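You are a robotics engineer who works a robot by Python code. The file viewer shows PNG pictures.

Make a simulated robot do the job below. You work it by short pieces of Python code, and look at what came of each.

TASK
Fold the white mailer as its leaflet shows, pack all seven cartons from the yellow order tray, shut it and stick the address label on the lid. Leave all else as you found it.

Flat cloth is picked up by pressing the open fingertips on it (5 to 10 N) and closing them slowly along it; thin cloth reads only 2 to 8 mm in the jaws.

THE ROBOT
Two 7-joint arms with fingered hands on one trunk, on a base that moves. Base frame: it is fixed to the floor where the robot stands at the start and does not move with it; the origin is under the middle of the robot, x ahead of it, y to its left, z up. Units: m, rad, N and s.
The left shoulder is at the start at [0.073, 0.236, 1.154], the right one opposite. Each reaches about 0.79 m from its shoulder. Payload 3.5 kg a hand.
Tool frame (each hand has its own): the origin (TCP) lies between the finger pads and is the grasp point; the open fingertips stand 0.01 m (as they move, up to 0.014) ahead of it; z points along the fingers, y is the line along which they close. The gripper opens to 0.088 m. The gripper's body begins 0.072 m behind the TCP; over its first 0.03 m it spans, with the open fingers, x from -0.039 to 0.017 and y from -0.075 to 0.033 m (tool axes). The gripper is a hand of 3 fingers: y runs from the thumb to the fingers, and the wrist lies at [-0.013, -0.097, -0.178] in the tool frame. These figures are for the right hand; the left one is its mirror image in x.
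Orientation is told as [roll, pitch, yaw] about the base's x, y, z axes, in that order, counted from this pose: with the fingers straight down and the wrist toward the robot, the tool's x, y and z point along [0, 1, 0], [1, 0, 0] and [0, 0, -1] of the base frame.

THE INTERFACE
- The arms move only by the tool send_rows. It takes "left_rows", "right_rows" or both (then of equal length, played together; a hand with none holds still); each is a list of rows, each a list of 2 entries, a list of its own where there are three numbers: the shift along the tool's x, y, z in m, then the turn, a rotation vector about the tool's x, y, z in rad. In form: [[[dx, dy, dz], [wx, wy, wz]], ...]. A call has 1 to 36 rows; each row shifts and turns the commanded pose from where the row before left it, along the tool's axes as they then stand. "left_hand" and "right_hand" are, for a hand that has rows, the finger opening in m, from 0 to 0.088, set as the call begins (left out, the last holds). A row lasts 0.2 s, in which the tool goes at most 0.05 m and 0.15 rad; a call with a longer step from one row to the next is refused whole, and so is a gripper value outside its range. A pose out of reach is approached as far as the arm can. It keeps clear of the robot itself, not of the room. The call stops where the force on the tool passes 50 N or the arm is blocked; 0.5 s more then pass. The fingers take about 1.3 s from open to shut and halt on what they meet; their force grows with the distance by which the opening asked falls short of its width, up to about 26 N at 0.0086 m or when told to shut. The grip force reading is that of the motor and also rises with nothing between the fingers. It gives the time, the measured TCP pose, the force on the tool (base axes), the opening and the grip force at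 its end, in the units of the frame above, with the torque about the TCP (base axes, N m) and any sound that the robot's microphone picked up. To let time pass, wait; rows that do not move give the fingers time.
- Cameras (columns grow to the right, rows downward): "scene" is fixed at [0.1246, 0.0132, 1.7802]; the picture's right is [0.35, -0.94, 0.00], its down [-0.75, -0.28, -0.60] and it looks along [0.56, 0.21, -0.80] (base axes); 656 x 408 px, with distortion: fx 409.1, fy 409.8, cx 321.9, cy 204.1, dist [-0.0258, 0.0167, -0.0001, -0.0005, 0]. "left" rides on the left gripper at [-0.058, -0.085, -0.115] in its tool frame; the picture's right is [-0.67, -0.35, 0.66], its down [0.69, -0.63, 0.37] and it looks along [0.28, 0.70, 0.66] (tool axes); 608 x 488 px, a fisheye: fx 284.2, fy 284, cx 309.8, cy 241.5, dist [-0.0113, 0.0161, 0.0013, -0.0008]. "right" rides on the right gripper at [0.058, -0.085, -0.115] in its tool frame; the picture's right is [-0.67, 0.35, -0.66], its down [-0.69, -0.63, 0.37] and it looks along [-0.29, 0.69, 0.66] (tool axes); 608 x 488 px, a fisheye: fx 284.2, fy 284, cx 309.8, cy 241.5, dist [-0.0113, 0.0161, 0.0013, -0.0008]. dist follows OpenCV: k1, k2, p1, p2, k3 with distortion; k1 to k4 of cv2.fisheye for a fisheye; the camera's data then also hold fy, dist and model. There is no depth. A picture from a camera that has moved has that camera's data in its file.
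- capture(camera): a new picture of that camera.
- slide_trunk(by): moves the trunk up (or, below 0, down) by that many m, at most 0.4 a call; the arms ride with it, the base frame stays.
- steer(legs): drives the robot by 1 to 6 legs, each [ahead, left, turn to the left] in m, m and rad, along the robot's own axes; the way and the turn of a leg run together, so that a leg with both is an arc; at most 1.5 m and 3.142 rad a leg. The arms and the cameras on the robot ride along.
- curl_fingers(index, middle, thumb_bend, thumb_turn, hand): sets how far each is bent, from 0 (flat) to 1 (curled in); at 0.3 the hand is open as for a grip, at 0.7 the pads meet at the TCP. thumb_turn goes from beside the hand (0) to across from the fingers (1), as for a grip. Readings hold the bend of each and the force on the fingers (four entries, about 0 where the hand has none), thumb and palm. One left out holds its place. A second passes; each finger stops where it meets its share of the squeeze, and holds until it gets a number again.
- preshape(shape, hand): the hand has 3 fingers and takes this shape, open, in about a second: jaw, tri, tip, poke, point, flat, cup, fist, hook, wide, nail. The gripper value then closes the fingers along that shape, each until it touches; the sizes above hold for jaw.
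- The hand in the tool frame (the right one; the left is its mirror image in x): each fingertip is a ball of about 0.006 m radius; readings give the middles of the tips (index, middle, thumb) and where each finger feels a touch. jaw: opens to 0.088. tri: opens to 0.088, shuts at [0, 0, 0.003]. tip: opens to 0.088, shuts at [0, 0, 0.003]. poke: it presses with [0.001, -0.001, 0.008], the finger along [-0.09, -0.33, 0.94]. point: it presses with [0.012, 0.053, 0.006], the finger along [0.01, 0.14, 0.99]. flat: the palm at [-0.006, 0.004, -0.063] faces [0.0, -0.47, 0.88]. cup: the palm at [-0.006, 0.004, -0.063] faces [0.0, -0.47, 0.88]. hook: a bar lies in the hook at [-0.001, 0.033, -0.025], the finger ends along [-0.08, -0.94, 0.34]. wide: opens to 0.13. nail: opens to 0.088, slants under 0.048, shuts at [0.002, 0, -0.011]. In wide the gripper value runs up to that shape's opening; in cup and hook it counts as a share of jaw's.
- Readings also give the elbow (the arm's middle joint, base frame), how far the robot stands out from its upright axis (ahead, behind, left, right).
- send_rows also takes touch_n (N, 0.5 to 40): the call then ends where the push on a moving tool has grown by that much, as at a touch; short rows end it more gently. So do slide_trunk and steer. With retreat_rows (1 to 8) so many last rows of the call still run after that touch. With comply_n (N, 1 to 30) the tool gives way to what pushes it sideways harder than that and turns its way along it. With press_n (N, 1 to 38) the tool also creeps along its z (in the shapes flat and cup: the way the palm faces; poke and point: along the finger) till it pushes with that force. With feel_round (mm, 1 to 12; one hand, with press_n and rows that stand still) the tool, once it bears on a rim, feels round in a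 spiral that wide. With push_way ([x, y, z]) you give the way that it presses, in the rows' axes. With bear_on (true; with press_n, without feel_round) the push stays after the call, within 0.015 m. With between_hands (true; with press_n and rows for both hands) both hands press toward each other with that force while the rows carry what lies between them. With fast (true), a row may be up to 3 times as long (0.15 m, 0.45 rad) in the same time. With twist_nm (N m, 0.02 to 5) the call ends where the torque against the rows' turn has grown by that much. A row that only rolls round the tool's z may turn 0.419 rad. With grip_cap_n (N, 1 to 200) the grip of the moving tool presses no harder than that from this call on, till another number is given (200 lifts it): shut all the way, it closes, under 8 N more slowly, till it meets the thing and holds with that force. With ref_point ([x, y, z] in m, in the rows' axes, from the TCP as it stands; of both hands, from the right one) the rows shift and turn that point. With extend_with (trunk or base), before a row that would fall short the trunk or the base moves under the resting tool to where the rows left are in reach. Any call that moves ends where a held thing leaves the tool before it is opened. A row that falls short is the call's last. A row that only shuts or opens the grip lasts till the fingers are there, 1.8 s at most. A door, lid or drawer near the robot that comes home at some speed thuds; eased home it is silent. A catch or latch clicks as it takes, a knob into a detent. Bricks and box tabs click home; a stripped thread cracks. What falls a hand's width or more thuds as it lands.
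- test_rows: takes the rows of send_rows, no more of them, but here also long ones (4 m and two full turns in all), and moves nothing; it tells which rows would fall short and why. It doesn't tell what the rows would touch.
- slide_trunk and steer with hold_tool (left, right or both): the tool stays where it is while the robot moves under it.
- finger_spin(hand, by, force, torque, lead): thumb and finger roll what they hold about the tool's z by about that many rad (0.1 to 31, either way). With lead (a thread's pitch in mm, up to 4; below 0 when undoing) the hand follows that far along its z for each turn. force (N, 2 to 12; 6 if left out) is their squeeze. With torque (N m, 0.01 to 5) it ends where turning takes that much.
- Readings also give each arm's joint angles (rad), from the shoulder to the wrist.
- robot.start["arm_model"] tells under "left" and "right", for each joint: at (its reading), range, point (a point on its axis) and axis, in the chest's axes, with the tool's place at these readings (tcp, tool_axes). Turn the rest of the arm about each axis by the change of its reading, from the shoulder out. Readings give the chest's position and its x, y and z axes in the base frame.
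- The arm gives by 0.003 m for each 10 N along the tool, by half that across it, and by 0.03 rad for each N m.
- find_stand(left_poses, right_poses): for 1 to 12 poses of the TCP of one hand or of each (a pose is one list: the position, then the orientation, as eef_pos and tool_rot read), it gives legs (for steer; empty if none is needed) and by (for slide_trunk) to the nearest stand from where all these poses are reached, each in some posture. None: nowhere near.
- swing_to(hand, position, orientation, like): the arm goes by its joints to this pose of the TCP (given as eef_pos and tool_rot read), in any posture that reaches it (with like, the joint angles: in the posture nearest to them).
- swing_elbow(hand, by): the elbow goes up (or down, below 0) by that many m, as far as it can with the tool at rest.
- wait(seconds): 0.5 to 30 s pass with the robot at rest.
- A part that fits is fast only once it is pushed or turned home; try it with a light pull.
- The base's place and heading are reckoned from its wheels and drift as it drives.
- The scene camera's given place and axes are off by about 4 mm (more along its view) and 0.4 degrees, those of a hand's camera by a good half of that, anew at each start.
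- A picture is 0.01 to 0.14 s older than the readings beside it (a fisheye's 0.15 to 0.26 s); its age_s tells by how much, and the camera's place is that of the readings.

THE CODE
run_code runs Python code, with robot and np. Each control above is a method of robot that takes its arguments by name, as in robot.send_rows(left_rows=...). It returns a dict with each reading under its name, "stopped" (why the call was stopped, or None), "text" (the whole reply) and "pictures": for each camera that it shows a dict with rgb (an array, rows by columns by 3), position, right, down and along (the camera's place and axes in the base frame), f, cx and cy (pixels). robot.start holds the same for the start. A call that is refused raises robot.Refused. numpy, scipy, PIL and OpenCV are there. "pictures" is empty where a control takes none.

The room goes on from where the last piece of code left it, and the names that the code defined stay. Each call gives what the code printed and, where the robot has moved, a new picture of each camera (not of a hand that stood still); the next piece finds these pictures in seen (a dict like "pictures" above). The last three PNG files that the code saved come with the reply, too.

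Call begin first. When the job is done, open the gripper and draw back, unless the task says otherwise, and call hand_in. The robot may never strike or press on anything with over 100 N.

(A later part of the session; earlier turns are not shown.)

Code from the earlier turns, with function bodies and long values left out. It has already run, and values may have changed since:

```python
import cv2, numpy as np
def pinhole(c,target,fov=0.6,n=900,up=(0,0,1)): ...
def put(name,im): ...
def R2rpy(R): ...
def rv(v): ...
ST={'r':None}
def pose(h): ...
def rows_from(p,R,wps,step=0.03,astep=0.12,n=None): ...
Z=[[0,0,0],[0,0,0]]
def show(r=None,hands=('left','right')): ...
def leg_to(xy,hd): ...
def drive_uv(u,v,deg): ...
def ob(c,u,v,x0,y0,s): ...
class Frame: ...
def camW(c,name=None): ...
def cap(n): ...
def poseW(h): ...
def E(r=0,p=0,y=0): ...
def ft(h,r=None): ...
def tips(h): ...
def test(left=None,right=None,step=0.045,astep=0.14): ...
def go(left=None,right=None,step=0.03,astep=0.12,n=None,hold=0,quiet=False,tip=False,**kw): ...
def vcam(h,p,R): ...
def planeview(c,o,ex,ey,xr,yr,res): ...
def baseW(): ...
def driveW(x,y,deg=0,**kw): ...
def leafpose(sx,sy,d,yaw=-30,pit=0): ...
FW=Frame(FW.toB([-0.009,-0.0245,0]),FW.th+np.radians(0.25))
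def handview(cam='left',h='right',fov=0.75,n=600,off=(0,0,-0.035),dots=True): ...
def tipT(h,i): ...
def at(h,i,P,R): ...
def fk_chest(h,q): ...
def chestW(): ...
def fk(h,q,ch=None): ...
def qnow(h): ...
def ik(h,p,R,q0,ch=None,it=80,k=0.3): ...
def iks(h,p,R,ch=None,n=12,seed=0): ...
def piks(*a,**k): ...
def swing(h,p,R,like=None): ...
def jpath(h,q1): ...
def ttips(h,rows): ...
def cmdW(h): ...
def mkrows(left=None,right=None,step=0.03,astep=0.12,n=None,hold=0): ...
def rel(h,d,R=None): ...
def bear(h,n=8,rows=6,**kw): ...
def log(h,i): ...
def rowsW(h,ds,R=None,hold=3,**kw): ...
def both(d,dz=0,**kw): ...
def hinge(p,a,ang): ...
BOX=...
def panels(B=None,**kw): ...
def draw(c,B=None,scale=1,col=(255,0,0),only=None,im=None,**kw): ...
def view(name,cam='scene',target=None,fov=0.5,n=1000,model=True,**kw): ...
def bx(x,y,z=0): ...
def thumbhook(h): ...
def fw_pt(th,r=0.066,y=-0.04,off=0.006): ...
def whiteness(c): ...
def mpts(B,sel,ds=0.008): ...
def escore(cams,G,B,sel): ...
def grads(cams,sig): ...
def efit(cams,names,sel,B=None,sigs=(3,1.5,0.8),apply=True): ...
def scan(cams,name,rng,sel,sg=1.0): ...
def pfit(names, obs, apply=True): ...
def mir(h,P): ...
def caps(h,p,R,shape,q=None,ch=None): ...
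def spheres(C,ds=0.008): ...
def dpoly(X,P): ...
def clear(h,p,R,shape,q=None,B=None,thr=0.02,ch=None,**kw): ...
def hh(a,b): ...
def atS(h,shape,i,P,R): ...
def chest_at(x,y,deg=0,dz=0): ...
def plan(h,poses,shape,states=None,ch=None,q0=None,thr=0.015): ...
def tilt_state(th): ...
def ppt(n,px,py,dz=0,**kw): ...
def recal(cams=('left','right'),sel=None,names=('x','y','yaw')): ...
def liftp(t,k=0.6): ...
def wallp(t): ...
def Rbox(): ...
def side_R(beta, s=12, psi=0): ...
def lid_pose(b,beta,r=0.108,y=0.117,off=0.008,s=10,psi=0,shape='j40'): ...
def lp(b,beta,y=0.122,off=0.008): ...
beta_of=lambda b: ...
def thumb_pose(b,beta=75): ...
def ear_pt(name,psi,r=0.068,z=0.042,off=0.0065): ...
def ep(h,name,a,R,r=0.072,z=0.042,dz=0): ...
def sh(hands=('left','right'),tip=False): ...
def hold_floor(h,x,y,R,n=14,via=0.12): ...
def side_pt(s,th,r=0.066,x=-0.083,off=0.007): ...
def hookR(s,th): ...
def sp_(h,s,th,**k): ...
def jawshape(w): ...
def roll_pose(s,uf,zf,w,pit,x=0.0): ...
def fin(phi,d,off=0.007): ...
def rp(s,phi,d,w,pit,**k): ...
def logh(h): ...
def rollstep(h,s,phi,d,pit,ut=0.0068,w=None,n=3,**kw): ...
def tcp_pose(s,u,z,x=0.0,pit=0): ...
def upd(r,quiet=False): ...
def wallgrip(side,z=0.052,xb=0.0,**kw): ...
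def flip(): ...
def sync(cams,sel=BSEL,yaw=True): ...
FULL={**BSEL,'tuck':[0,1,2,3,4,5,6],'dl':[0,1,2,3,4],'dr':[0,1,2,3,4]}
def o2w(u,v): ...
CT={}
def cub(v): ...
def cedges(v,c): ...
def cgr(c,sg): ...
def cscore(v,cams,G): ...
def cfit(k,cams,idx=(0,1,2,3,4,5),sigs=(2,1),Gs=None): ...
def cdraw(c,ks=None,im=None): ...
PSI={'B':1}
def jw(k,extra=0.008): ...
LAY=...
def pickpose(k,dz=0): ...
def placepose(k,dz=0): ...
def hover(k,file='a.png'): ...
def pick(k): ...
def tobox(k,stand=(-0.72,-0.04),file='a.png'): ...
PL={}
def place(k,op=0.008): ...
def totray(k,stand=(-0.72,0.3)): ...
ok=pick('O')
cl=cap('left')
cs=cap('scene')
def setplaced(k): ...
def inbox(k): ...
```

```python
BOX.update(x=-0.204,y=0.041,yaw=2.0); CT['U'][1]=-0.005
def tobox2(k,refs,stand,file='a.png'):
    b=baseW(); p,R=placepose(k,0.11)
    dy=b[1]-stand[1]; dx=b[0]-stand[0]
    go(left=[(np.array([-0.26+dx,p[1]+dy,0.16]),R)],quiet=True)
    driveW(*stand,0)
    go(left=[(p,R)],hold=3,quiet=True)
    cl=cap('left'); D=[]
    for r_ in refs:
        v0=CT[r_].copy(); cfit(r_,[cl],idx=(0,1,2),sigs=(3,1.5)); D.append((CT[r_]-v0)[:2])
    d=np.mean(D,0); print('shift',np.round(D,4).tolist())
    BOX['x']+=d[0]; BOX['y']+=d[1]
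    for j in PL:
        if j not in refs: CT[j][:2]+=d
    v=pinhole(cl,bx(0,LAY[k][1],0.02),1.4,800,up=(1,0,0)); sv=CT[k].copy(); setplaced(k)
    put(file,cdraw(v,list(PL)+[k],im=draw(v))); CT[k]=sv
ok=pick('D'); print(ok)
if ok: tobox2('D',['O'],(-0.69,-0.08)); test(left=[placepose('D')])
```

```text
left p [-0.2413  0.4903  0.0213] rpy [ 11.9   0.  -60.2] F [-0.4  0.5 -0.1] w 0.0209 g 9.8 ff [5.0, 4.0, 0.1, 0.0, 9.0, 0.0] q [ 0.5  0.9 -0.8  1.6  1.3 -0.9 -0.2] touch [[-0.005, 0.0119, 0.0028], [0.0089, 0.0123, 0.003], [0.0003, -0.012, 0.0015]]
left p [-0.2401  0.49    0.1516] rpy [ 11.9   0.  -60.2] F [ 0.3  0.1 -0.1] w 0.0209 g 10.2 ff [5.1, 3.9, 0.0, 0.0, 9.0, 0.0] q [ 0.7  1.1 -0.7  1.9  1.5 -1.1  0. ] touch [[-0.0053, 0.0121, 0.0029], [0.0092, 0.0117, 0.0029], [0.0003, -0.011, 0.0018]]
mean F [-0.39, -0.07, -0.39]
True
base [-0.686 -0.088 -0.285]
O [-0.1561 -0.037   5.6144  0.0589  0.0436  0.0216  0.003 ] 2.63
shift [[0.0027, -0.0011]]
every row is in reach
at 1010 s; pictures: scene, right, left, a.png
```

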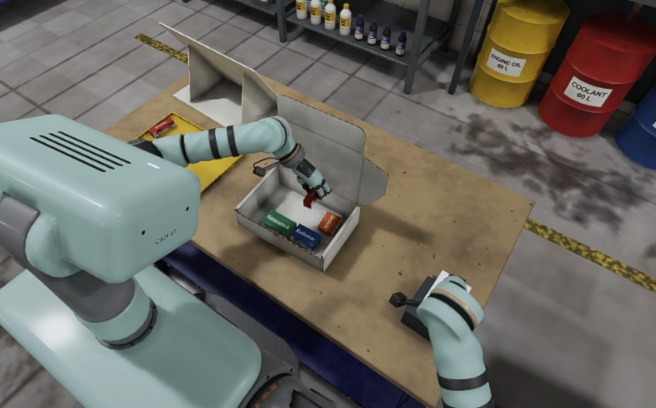

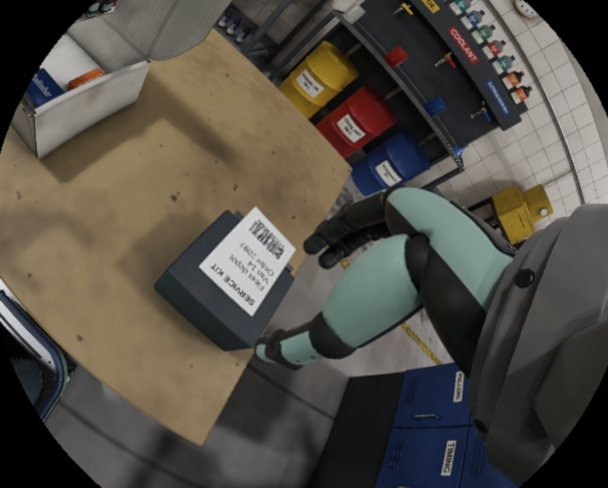

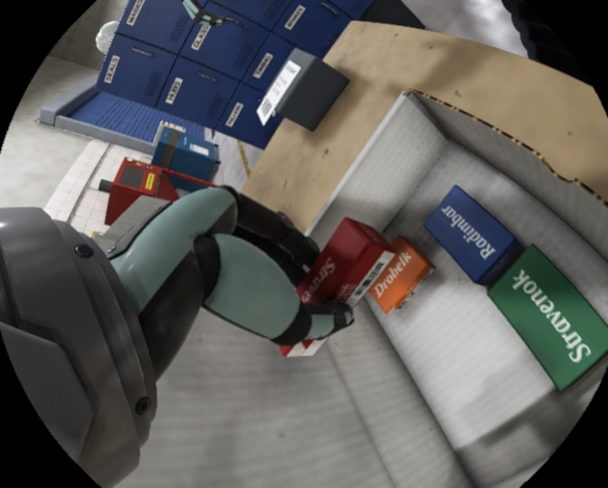

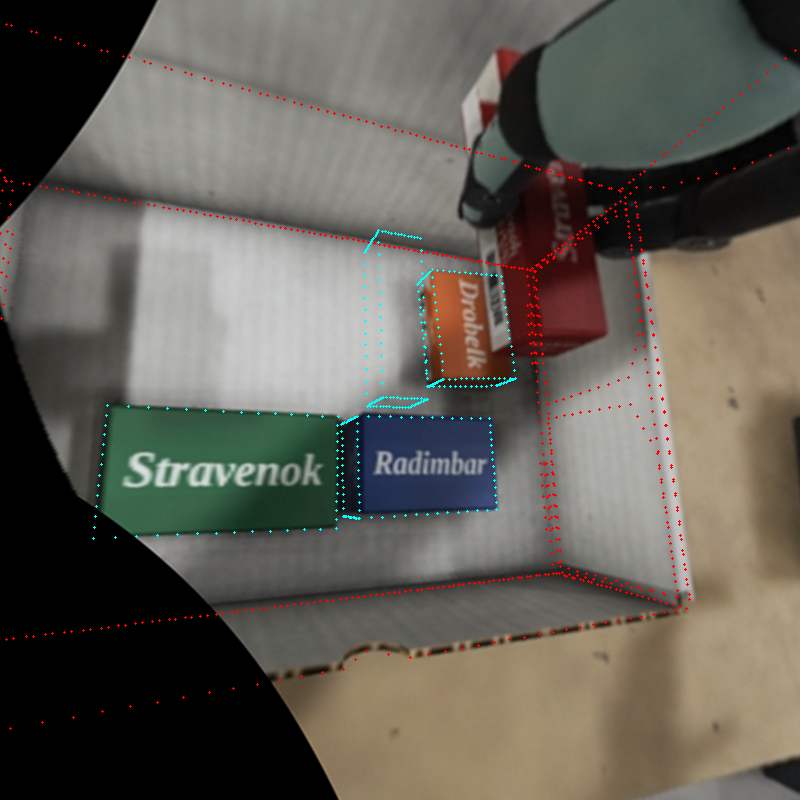

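```python
LAY.update({'D':(0.042,-0.031,-90,12),'C':(0.042,0.007,-90,12),'A':(0.042,0.045,-90,12),'B':(0.042,0.083,-90,12)})
ok=place('D',0.006); print(ok)
if ok:
    cl=cap('left'); setplaced('D'); cfit('D',[cl],idx=(0,1,2),sigs=(3,1.5)); print(inbox('D'))
    v=pinhole(cl,bx(0,-0.02,0.02),1.3,800,up=(1,0,0)); put('b.png',cdraw(v,list(PL),im=draw(v)))
    totray('C',stand=(-0.71,0.38)); hover('C'); sh(['left'])
```

```text
STOPPED: stopped in row 9 (left hand): the force on the tool changed by as much as was asked; the commanded pose now lies on the row's line, as far along as the tool got
dz 0.004
left p [-0.1582  0.0099  0.0242] rpy [ 12.   -0.1 -88.2] F [-0.4 -0.2 -0.7] w 0.0204 g 9.8 ff [5.6, 3.5, 0.0, 0.0, 9.3, 0.1] q [ 0.8  0.5 -0.9  1.2  1.7 -1.1 -0.9] touch [[-0.0053, 0.0126, 0.0026], [0.0086, 0.0111, 0.0037], [-0.0003, -0.0131, 0.0024]]
left p [-0.1584  0.0101  0.0245] rpy [ 12.   -0.1 -88.2] F [0.  1.4 0.5] w 0.0245 g 0.0 ff [0.3, 0.0, 0.0, 0.1, 0.0, 0.0] q [ 0.8  0.5 -0.9  1.2  1.7 -1.1 -0.9] touch [[-0.0054, 0.0256, 0.0019], None, None]
True
D [-0.1601  0.0092  1.4547  0.0844  0.023   0.0268  0.003 ] 2.77
(array([ 0.0401, -0.0322]), np.float64(-0.5))
base [-0.713  0.395  0.173]
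C [-0.2201  0.5596 -5.1801  0.0844  0.0231  0.0277  0.003 ] 2.84
shift [ 0.0089 -0.0004 -2.3035]
left p [-0.2272  0.5605  0.0819] rpy [ 12.    0.1 -92.9] F [ 0.2 -0.1  0.2] w 0.032 g 0.0 ff [0.0, 0.0, 0.1, 0.0, 0.0, 0.1] q [ 0.7  0.8 -0.8  1.5  1.9 -1.2 -0.8] touch None
at 1025 s; pictures: scene, right, left, b.png, a.png
```

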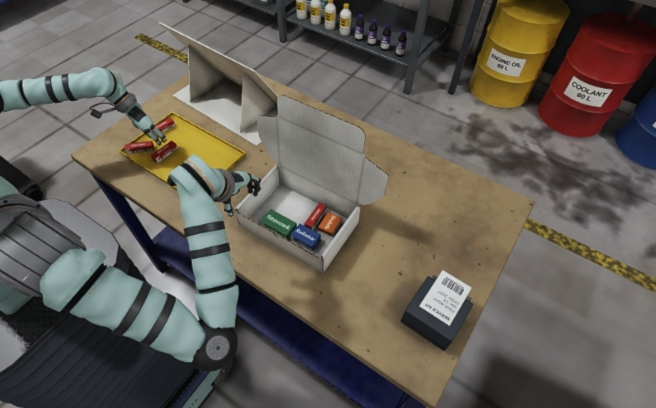

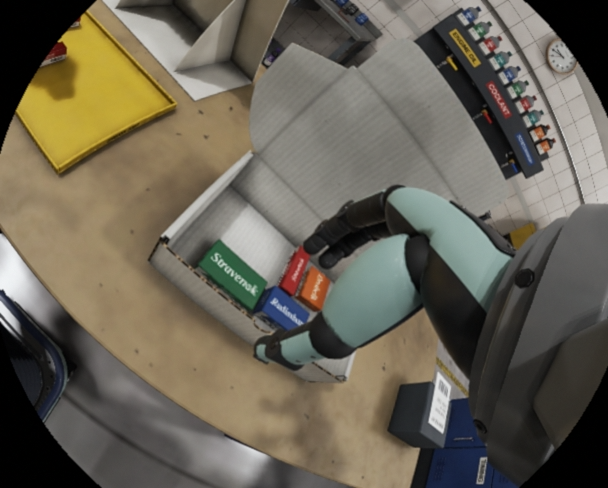

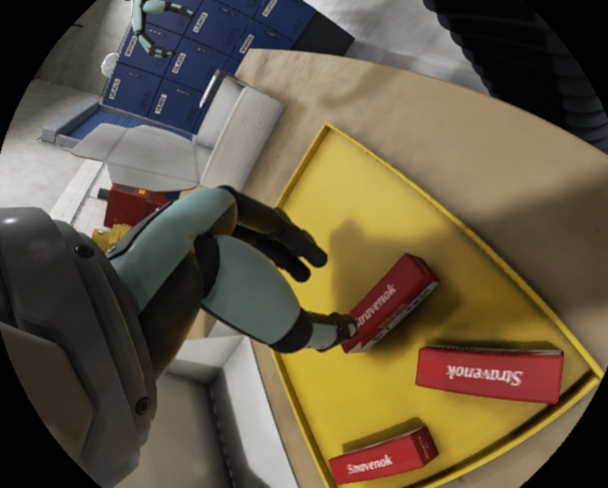

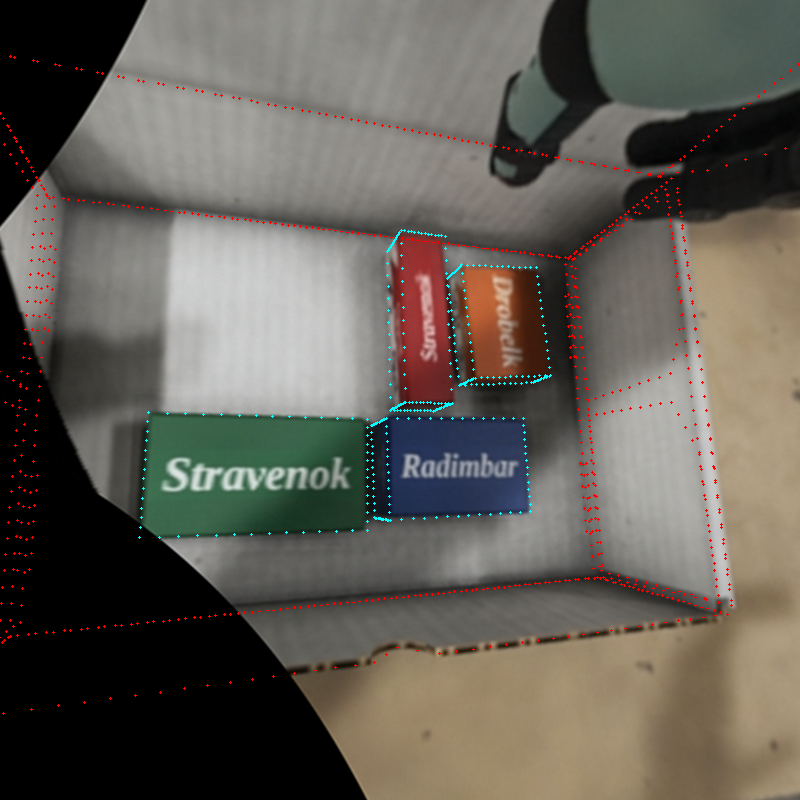

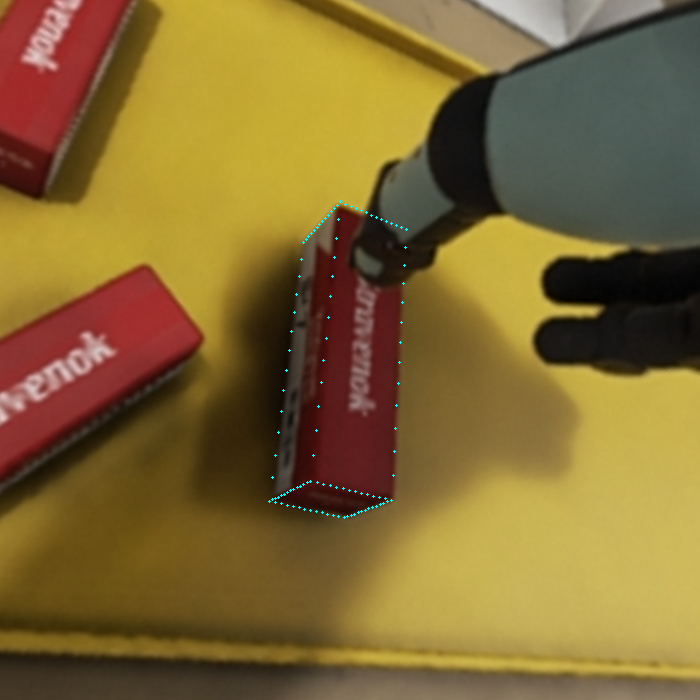

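```python
LAY.update({'C':(0.042,0.0085,-90,12),'A':(0.042,0.0485,-90,12),'B':(0.042,0.088,-90,12)})
GD={'C':0.0075,'A':0.0075,'B':0.0075}
def pickpose(k,dz=0):
    x,y,a,L,W,H,z0=CT[k]; psi=a-90+180*PSI.get(k,0)
    R=E(LAY[k][3],0,psi); return (np.array([x,y,H-GD.get(k,0.0095)+dz])-R@[0,0,0.003],R)
def placepose(k,dz=0):
    xb,yb,psi,phi=LAY[k]; H,z0=CT[k][5:7]; R=E(phi,0,psi+BOX['yaw'])
    return (bx(xb,yb,H-GD.get(k,0.0095)+dz)-R@[0,0,0.003],R)
ok=pick('C'); print(ok)
if ok: tobox2('C',['G','D'],(-0.69,-0.04)); test(left=[placepose('C')])
```

```text
left p [-0.2208  0.5592  0.0226] rpy [ 11.9   0.1 -95.1] F [-0.  -0.3  0.4] w 0.0184 g 9.5 ff [7.2, 2.4, 0.0, 0.0, 9.6, 0.0] q [ 0.7  0.7 -0.8  1.3  1.9 -1.2 -1. ] touch [[-0.0049, 0.0108, 0.0038], [0.0089, 0.0112, 0.0028], [0.0, -0.0125, 0.003]]
left p [-0.2203  0.5595  0.1542] rpy [ 11.9   0.1 -95.1] F [-0.2 -0.1 -0.8] w 0.0183 g 9.9 ff [7.1, 2.5, 0.0, 0.0, 9.5, 0.1] q [ 0.9  0.9 -0.8  1.6  2.  -1.3 -0.7] touch [[-0.0044, 0.0105, 0.0037], [0.0093, 0.0106, 0.0039], [-0.0002, -0.0131, 0.0035]]
mean F [-0.12, 0.08, -0.71]
True
base [-0.685 -0.041  0.173]
G [-0.2339  0.0794 90.964   0.0904  0.0489  0.0226  0.003 ] 2.97
D [-0.1595  0.0072  5.2406  0.0844  0.023   0.0268  0.003 ] 2.46
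shift [[0.0017, -0.002], [0.0006, -0.0019]]
every row is in reach
at 1037 s; pictures: scene, right, left, a.png
```

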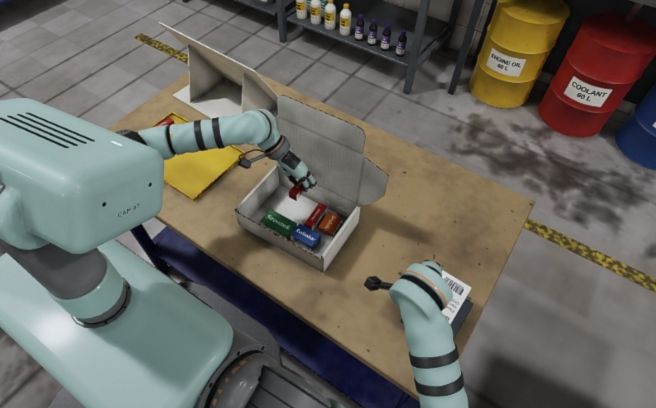

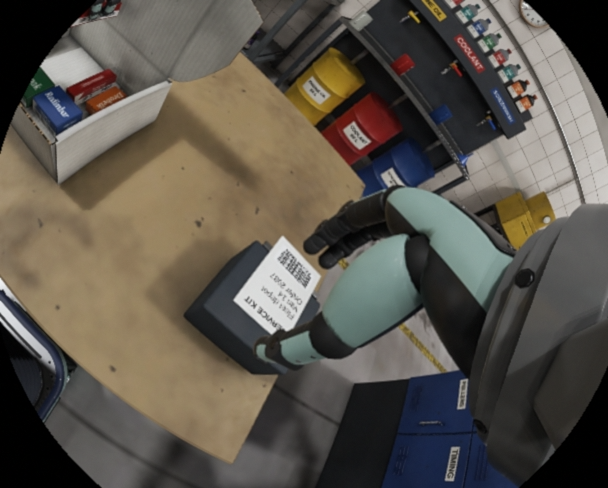

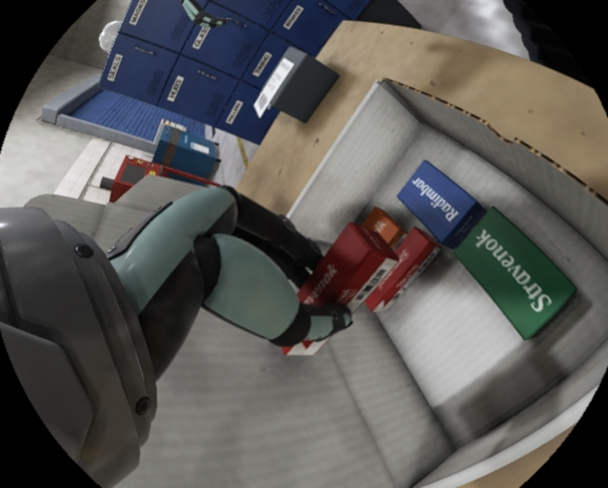

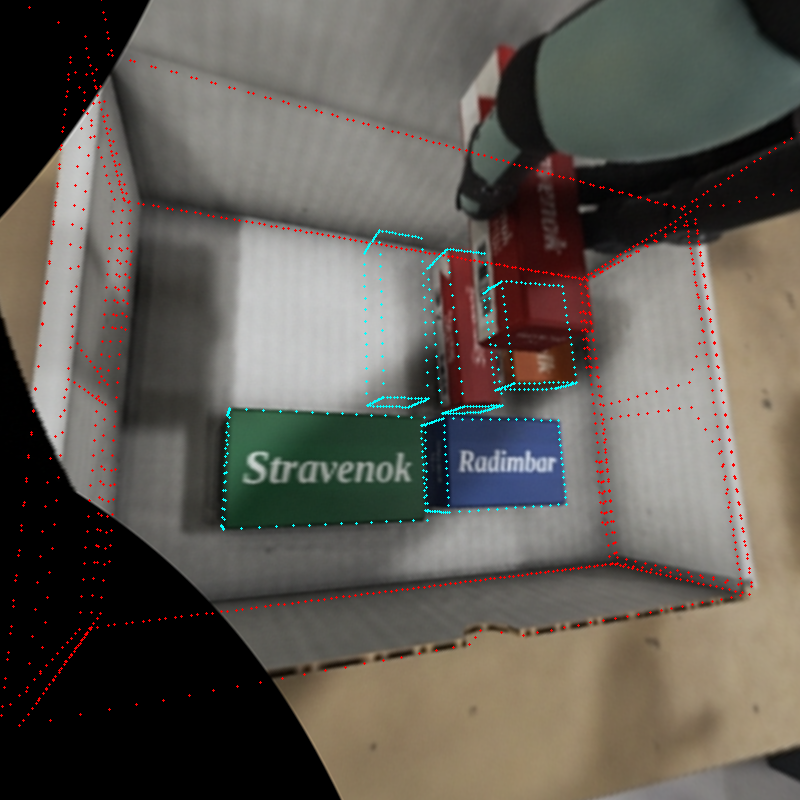

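```python
ok=place('C',0.0065); print(ok)
if ok:
    cl=cap('left'); setplaced('C'); cfit('C',[cl],idx=(0,1,2),sigs=(3,1.5)); print(inbox('C'))
    v=pinhole(cl,bx(0,0.0,0.02),1.3,800,up=(1,0,0)); put('b.png',cdraw(v,list(PL),im=draw(v)))
    CT['A'][0]+=0.006; CT['B'][0]+=0.006
    totray('A',stand=(-0.70,0.48)); hover('A'); sh(['left'])
```

```text
STOPPED: stopped in row 9 (left hand): the force on the tool changed by as much as was asked; the commanded pose now lies on the row's line, as far along as the tool got
dz 0.004
left p [-0.1603  0.0478  0.0272] rpy [ 12.   -0.2 -88.2] F [-0.1 -0.1 -0.3] w 0.0176 g 10.1 ff [7.0, 3.4, 0.0, 0.1, 10.0, 0.0] q [ 0.8  0.5 -0.9  1.2  1.7 -1.1 -0.8] touch [[-0.0047, 0.0107, 0.0042], [0.0083, 0.0131, 0.0036], [0.0, -0.0135, 0.0024]]
False
at 1041 s; pictures: scene, left
```

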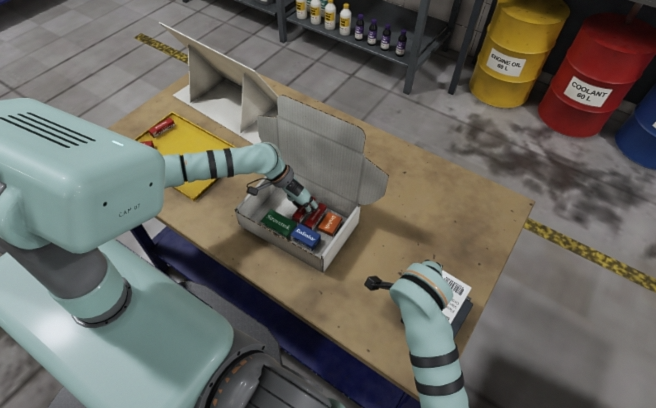

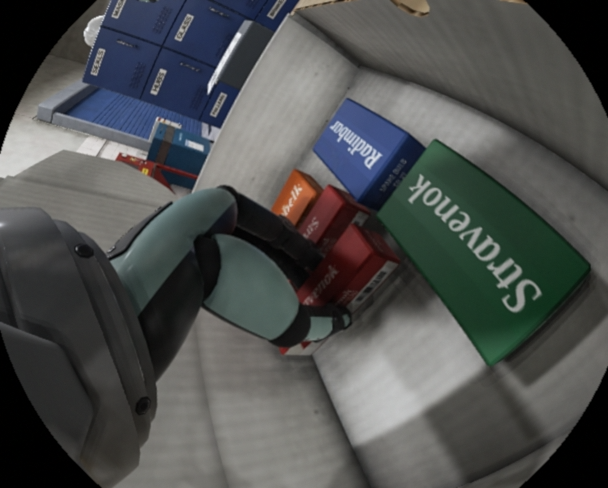

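```python
for i in range(3):
    rowsW('left',[[0,0,-0.0015]],hold=4); print(poseW('left')[0],np.array(ST['r']['left_mean force'])@FW.R,ST['r']['left_finger forces'],ST['r']['left_touch'])
    if ST['r']['left_mean force'][2]>2.5: break
```

```text
[-0.1596  0.0484  0.0268] [-0.1046  0.3031  2.27  ] [7.0, 5.6, 0.0, 0.0, 10.1, 0.0] [[-0.0047, 0.0109, 0.0044], [0.0082, 0.0171, 0.0025], [0.0008, -0.0129, 0.0033]]
[-0.1579  0.0478  0.0263] [0.0918 1.4677 4.78  ] [6.7, 8.8, 0.1, 0.0, 10.5, 0.0] [[-0.0049, 0.0107, 0.0039], [0.0089, 0.0205, 0.0022], [-0.0009, -0.0131, 0.0029]]
at 1043 s; pictures: scene
```

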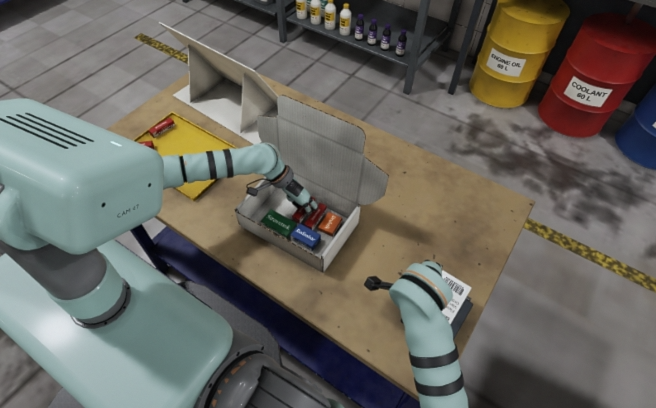

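```python
rowsW('left',[[0,0.0015,0.002]],hold=2)
upd(robot.send_rows(left_rows=[Z]*5,left_hand=0.0245)); sh(['left'])
rowsW('left',[[0,0,0.005]]*4+[[0,0,0.022]]*5,hold=3); PL['C']=LAY['C']
cl=cap('left'); setplaced('C'); cfit('C',[cl],idx=(0,1,2),sigs=(3,1.5)); print(inbox('C'))
v=pinhole(cl,bx(0,0.0,0.02),1.3,800,up=(1,0,0)); put('b.png',cdraw(v,list(PL),im=draw(v)))
CT['A'][0]+=0.006; CT['B'][0]+=0.006
totray('A',stand=(-0.70,0.48)); hover('A'); sh(['left'])
```

```text
left p [-0.1586  0.0497  0.0276] rpy [ 11.9  -0.2 -88.1] F [-0.5  1.2  1.4] w 0.023 g 0.0 ff [0.0, 0.9, 0.0, 0.0, 0.0, 0.0] q [ 0.8  0.5 -0.9  1.2  1.7 -1.1 -0.9] touch [None, [0.0098, 0.0301, 0.0025], None]
C [-0.1567  0.0481  0.0071  0.0844  0.0231  0.0277  0.003 ] 2.78
(array([0.0438, 0.0086]), np.float64(-2.0))
base [-0.702  0.491 -0.801]
A [ -0.1448   0.6488 -10.1167   0.0832   0.0234   0.0275   0.003 ] 2.65
shift [ 0.006  -0.0017 -1.2988]
left p [-0.1522  0.6506  0.082 ] rpy [ 11.7   0.1 -98.8] F [0.2 0.5 0.2] w 0.0337 g 0.0 ff [0.0, 0.0, 0.0, 0.0, 0.0, 0.1] q [ 0.9  0.7 -0.8  1.1  2.  -1.3 -1.1] touch None
at 1056 s; pictures: scene, right, left, b.png, a.png
```

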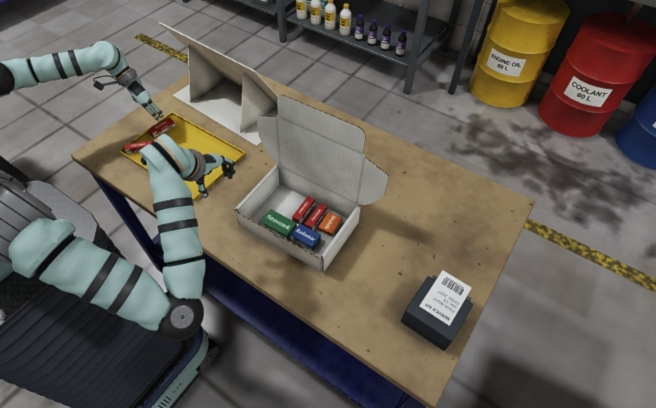

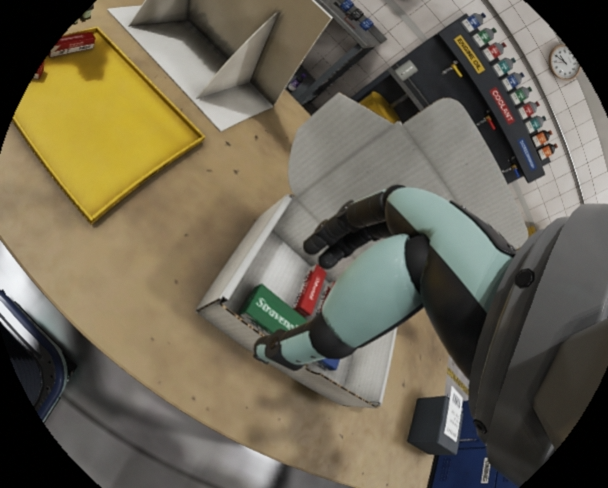

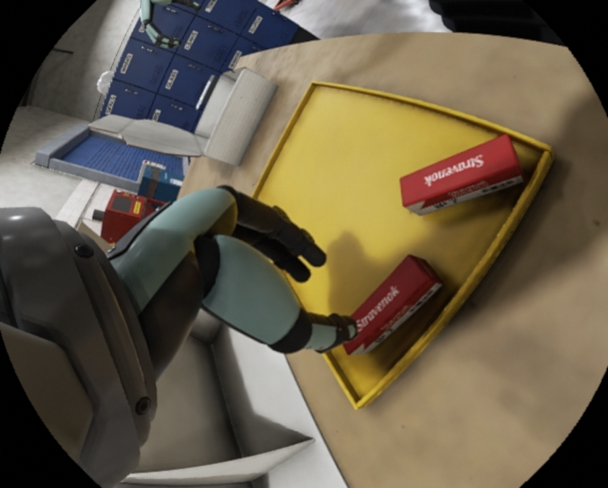

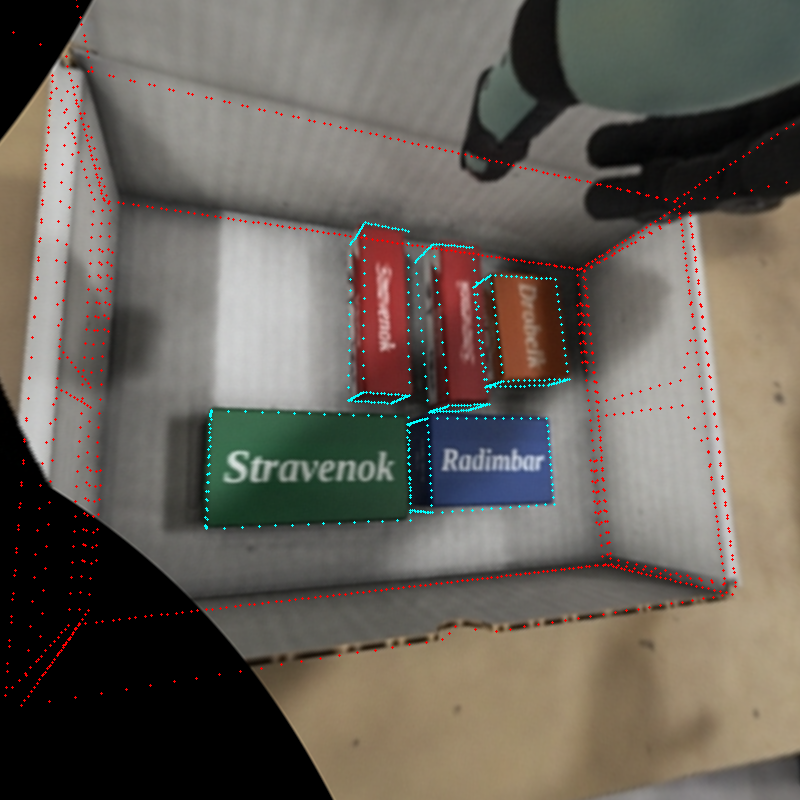

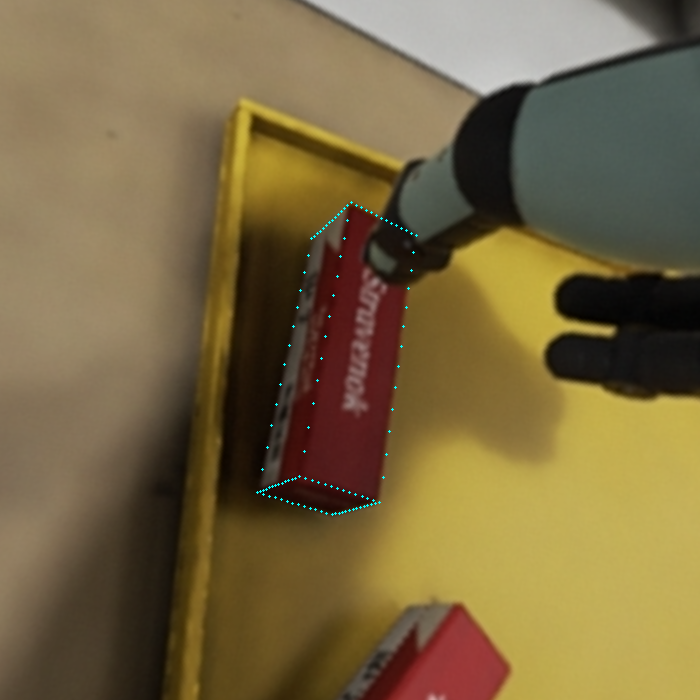

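```python
def place(k,op=0.008,tol=0.0052):
    go(left=[placepose(k,0.09),placepose(k,0.03)],step=0.02,hold=1,quiet=True)
    r=go(left=[placepose(k,-0.003)],step=0.004,touch_n=2.5,quiet=True)
    dz=poseW('left')[0][2]-placepose(k)[0][2]; print('dz',round(dz,4)); sh(['left'])
    if dz>tol: return False
    w=ST['r']['left_gripper_width']
    upd(robot.send_rows(left_rows=[Z]*5,left_hand=round(w+op,4))); sh(['left'])
    rowsW('left',[[0,0,0.005]]*4+[[0,0,0.022]]*5,hold=3)
    PL[k]=LAY[k]; return True
LAY.update({'A':(0.043,0.0495,-90,12),'B':(0.043,0.089,-90,12)})
ok=pick('A'); print(ok)
if ok: tobox2('A',['G'],(-0.69,0.0)); test(left=[placepose('A')])
```

```text
left p [-0.1459  0.6495  0.0223] rpy [ 11.8   0.2 -99.9] F [-1.   0.2  0.2] w 0.0197 g 10.2 ff [5.4, 3.9, 0.0, 0.0, 9.2, 0.1] q [ 0.9  0.5 -0.8  0.9  2.  -1.3 -1.3] touch [[-0.0051, 0.0145, 0.0035], [0.0104, 0.0126, 0.0035], [-0.0007, -0.0096, 0.0023]]
left p [-0.1455  0.6505  0.1529] rpy [ 11.8   0.2 -99.9] F [-0.3 -0.6 -1.1] w 0.0196 g 9.6 ff [5.2, 4.4, 0.0, 0.0, 9.6, 0.1] q [ 1.   0.8 -0.8  1.2  2.1 -1.4 -1. ] touch [[-0.0048, 0.0151, 0.0034], [0.0089, 0.0122, 0.003], [0.0005, -0.0109, 0.0027]]
mean F [-0.17, 0.18, -0.58]
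True
base [-0.686 -0.017 -0.285]
G [-0.236   0.0824 90.4234  0.0904  0.0489  0.0226  0.003 ] 2.84
shift [[-0.0021, 0.0031]]
every row is in reach
at 1069 s; pictures: scene, right, left, a.png
```

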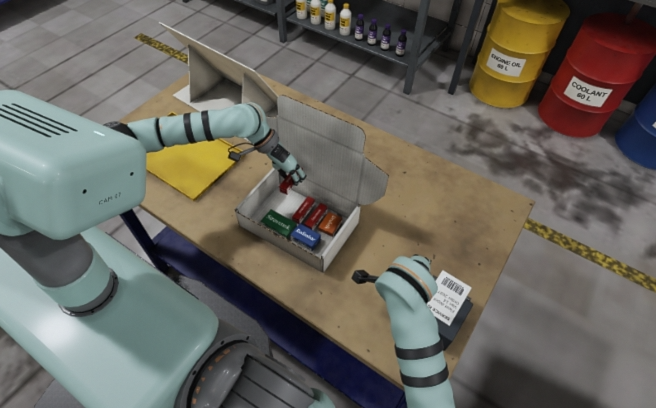

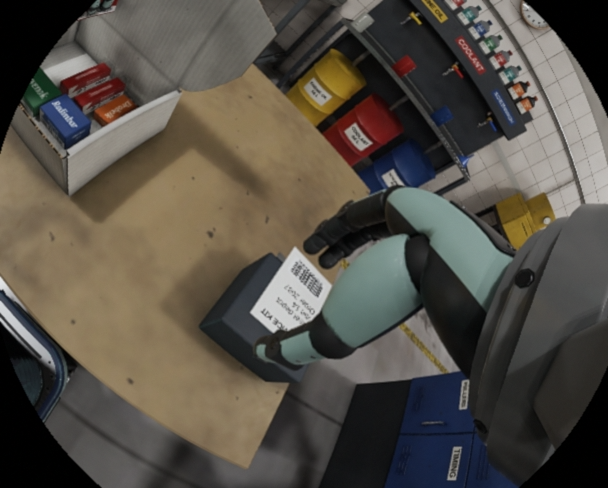

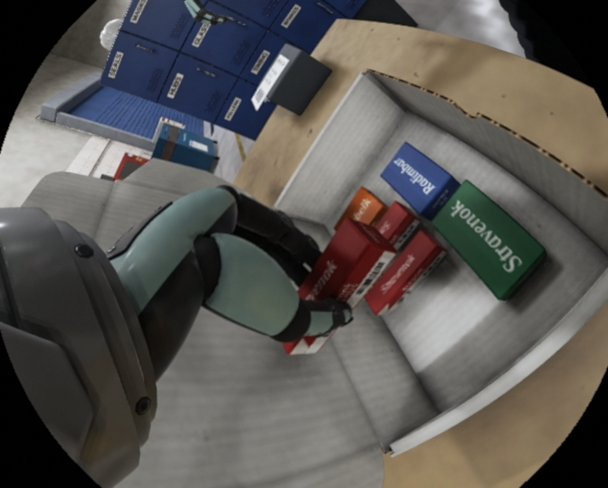

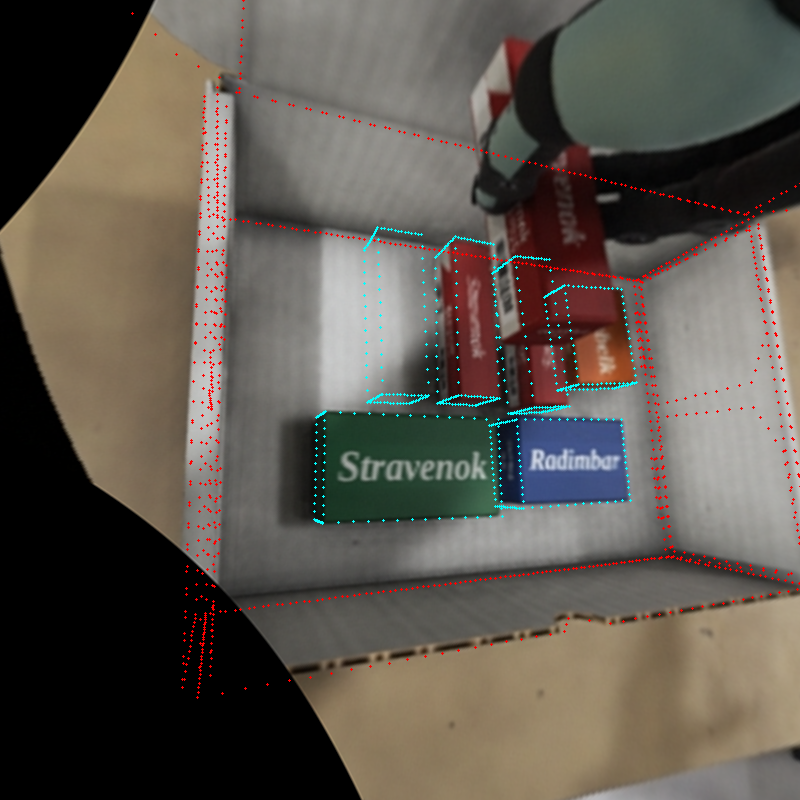

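```python
ok=place('A',0.0065); print(ok)
if ok:
    cl=cap('left'); setplaced('A'); cfit('A',[cl],idx=(0,1,2),sigs=(3,1.5)); print(inbox('A'))
    v=pinhole(cl,bx(0,0.03,0.02),1.3,800,up=(1,0,0)); put('b.png',cdraw(v,list(PL),im=draw(v)))
    totray('B',stand=(-0.76,0.24)); hover('B'); sh(['left'])
```

```text
STOPPED: stopped in row 9 (left hand): the force on the tool changed by as much as was asked; the commanded pose now lies on the row's line, as far along as the tool got
dz 0.0056
left p [-0.1607  0.0918  0.0285] rpy [ 11.8   0.2 -88.1] F [-0.7  1.  -1.1] w 0.0185 g 10.2 ff [5.1, 4.8, 0.0, 0.0, 9.2, 0.0] q [ 0.8  0.6 -0.9  1.2  1.7 -1.  -0.9] touch [[-0.0056, 0.0122, 0.0026], [0.009, 0.0138, 0.0035], [0.0, -0.0117, 0.0029]]
False
at 1073 s; pictures: scene, left
```

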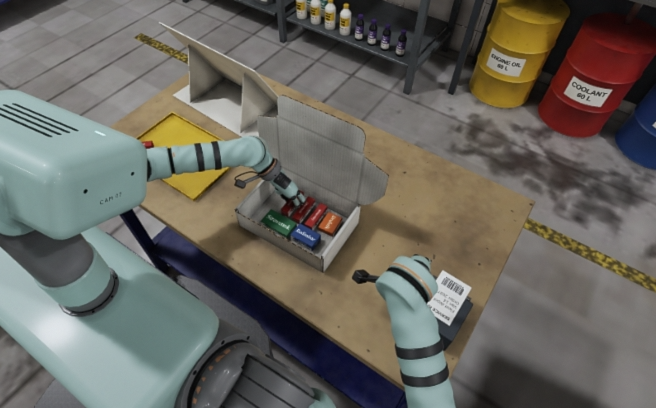

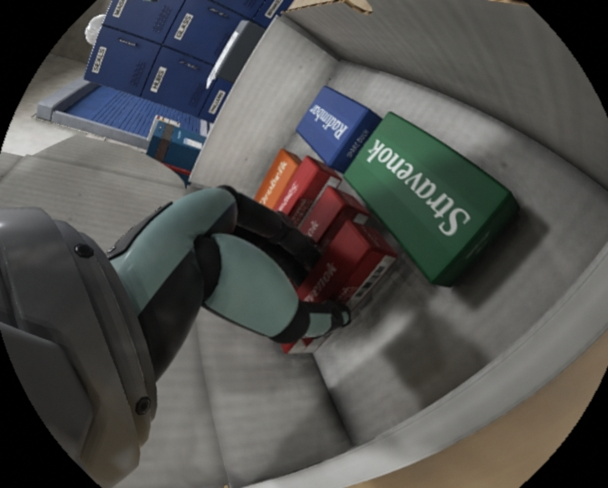

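```python
p,R=placepose('A'); ey=Rbox()@[0,1,0]
go(left=[(p+ey*0.007+[0,0,0.006],R)],step=0.003,hold=1,quiet=True)
go(left=[(p+ey*0.007+[0,0,-0.002],R)],step=0.003,touch_n=2.5,quiet=True); print(poseW('left')[0]-p); sh(['left'])
z=poseW('left')[0][2]-p[2]
if z<0.003:
    go(left=[(p-ey*0.006+[0,0,z+0.0007],R)],step=0.001,hold=2)
```

```text
[-0.0001  0.0067 -0.0012]
left p [-0.1617  0.0986  0.0217] rpy [ 11.8   0.1 -88.1] F [-0.7  0.2  1. ] w 0.018 g 9.6 ff [5.4, 4.5, 0.0, 0.1, 9.4, 0.0] q [ 0.8  0.6 -0.9  1.2  1.7 -1.  -0.9] touch [[-0.0051, 0.0125, 0.0028], [0.009, 0.0114, 0.0026], [0.0002, -0.0097, 0.0026]]
left p [-0.1616  0.0857  0.0238] rpy [ 11.8   0.2 -88.1] F [ 0.1 -0.3  0.1] w 0.018 g 10.0 ff [5.4, 4.7, 0.0, 0.0, 9.5, 0.0] q [ 0.8  0.6 -0.9  1.2  1.7 -1.  -0.9] touch [[-0.0047, 0.0132, 0.0023], [0.0087, 0.0128, 0.0031], [0.0005, -0.0114, 0.0028]]
at 1078 s; pictures: scene, left
```

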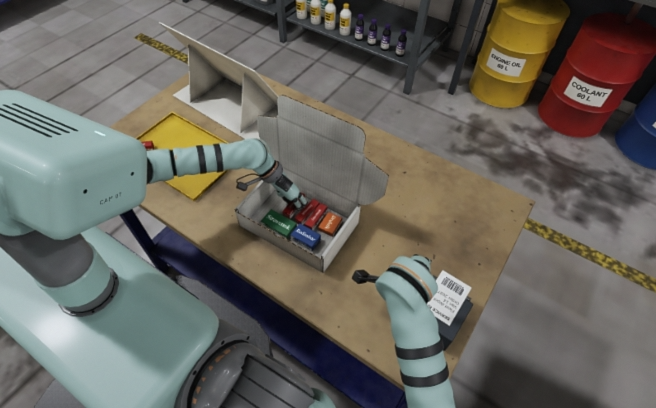

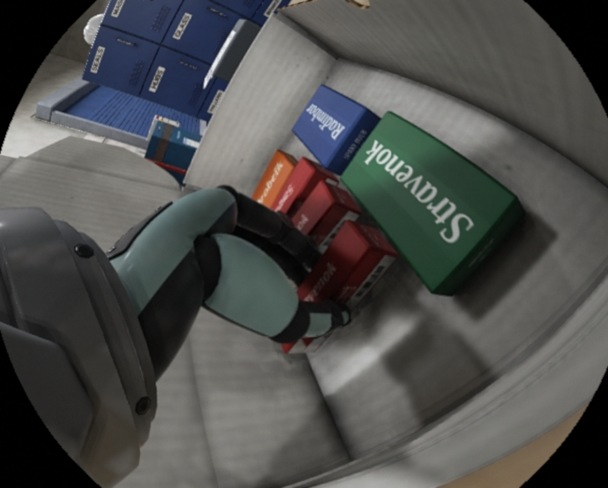

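```python
upd(robot.send_rows(left_rows=[Z]*5,left_hand=0.0245)); sh(['left'])
rowsW('left',[[0,0.001,0.005]]*3+[[0,0,0.005]]+[[0,0,0.022]]*5,hold=3); LAY['A']=(0.043,0.0435,-90,12); PL['A']=LAY['A']
cl=cap('left'); setplaced('A'); CT['C'][1]-=0.004
for k in 'AC': cfit(k,[cl],idx=(0,1,2),sigs=(3,1.5)); print(inbox(k))
v=pinhole(cl,bx(0,0.03,0.02),1.3,800,up=(1,0,0)); put('b.png',cdraw(v,list(PL),im=draw(v)))
totray('B',stand=(-0.76,0.24)); hover('B'); sh(['left'])
```

```text
left p [-0.1617  0.0858  0.024 ] rpy [ 11.8   0.2 -88.1] F [ 0.2  0.1 -0.1] w 0.0222 g 0.1 ff [0.4, 0.4, 0.0, 0.0, 0.1, 0.0] q [ 0.8  0.6 -0.9  1.2  1.7 -1.  -0.9] touch [[-0.0053, 0.0116, 0.003], [0.0073, 0.0369, -0.0027], None]
A [-0.1611  0.0853 -3.2749  0.0832  0.0234  0.0275  0.003 ] 2.74
(array([0.0427, 0.0428]), np.float64(-5.3))
C [-0.165   0.0639 -5.9757  0.0844  0.0231  0.0277  0.003 ] 2.29
(array([0.038 , 0.0215]), np.float64(-8.0))
base [-0.759  0.244 -0.113]
B [ -0.2445   0.6381 -46.2896   0.084    0.0237   0.028    0.003 ] 2.94
shift [ 0.0102 -0.0035 -2.1424]
left p [-0.2532  0.6412  0.0843] rpy [12.   0.  45.9] F [ 0.9 -0.6 -0.9] w 0.0357 g 0.1 ff [0.0, 0.0, 0.1, 0.0, 0.1, 0.0] q [ 0.7  0.9 -0.8  1.6  1.1 -1.9  2. ] touch None
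at 1092 s; pictures: scene, right, left, b.png, a.png
```

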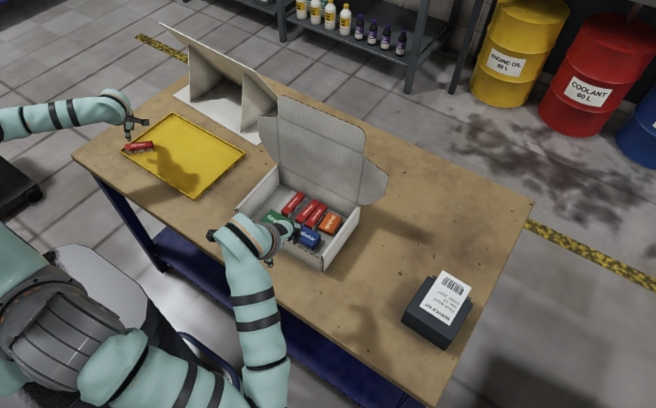

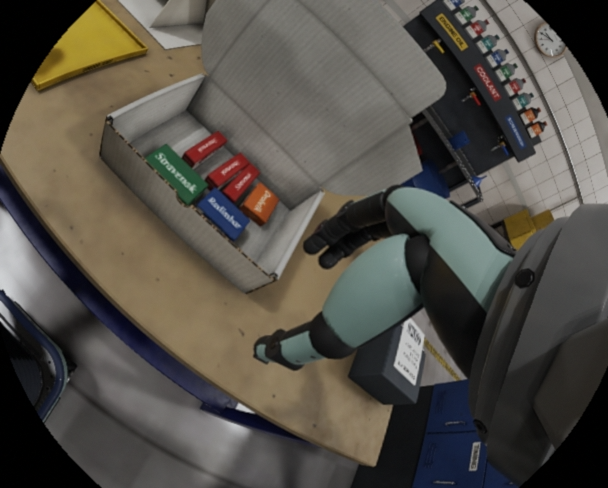

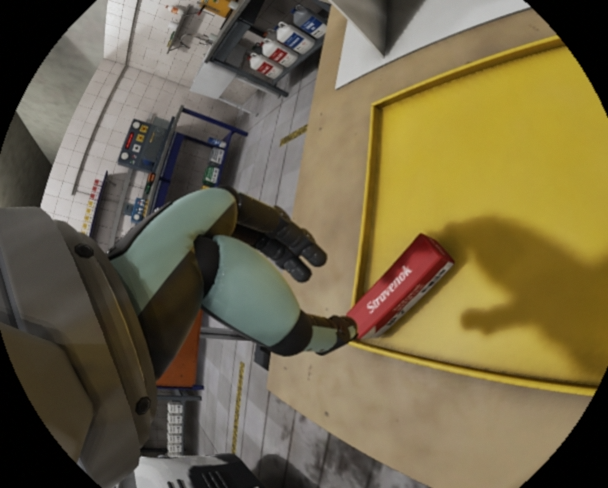

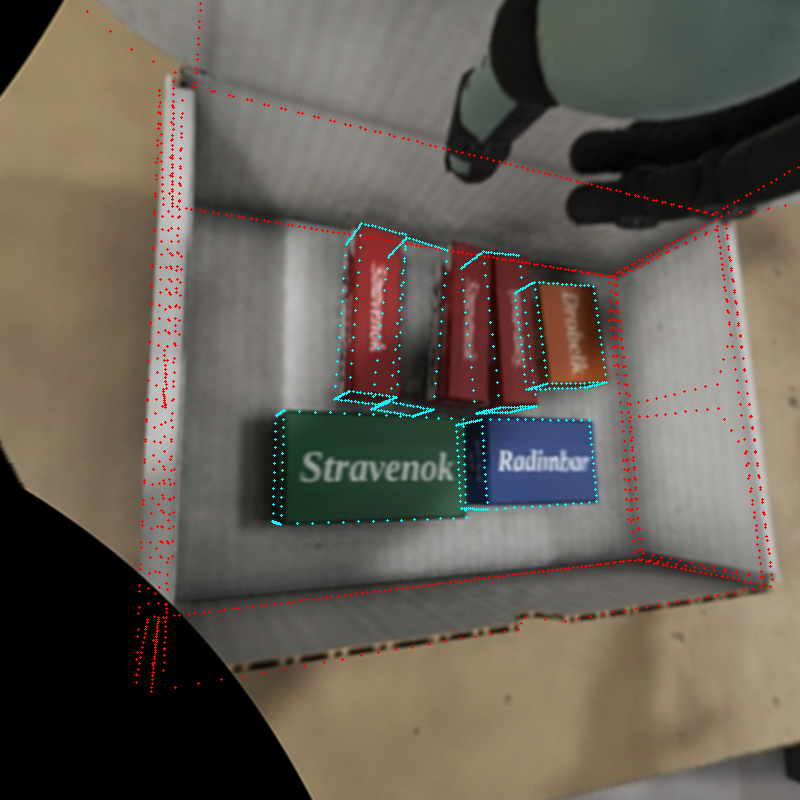

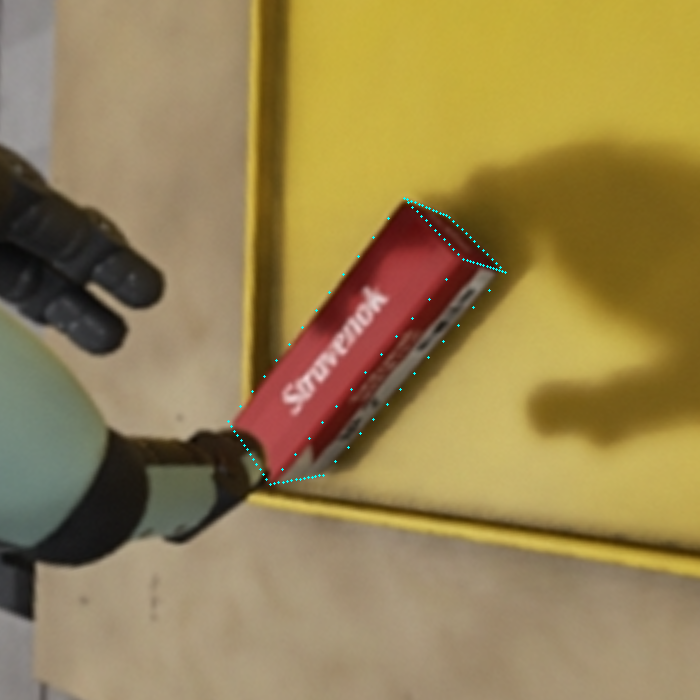

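```python
p=bx(0.042,-0.007,0); CT['C'][:3]=[p[0],p[1],0]
LAY['B']=(0.042,0.0875,-90,12)
ok=pick('B'); print(ok)
if ok: tobox2('B',['G'],(-0.69,0.04)); test(left=[placepose('B')])
```

```text
left p [-0.2446  0.6362  0.023 ] rpy [12.1  0.1 44. ] F [ 0.3 -0.2 -0.2] w 0.0196 g 10.1 ff [5.2, 3.3, 0.0, 0.0, 8.3, 0.0] q [ 0.7  0.8 -0.9  1.4  0.9 -1.7  1.9] touch [[-0.0047, 0.0111, 0.0031], [0.0087, 0.011, 0.0028], [-0.0002, -0.0131, 0.0015]]
left p [-0.2429  0.6385  0.1531] rpy [12.   0.  43.9] F [-0.5 -0.1 -1.1] w 0.0189 g 9.8 ff [5.2, 3.6, 0.1, 0.0, 8.8, 0.1] q [ 0.8  1.  -0.7  1.6  1.2 -2.1  2. ] touch [[-0.0047, 0.0109, 0.0024], [0.0089, 0.0117, 0.0034], [-0.0001, -0.0126, 0.0016]]
mean F [-0.15, -0.27, -0.76]
True
base [-0.692  0.043 -0.342]
G [-0.2352  0.082  90.3385  0.0904  0.0489  0.0226  0.003 ] 2.86
shift [[0.0008, -0.0005]]
every row is in reach
at 1108 s; pictures: scene, right, left, a.png
```

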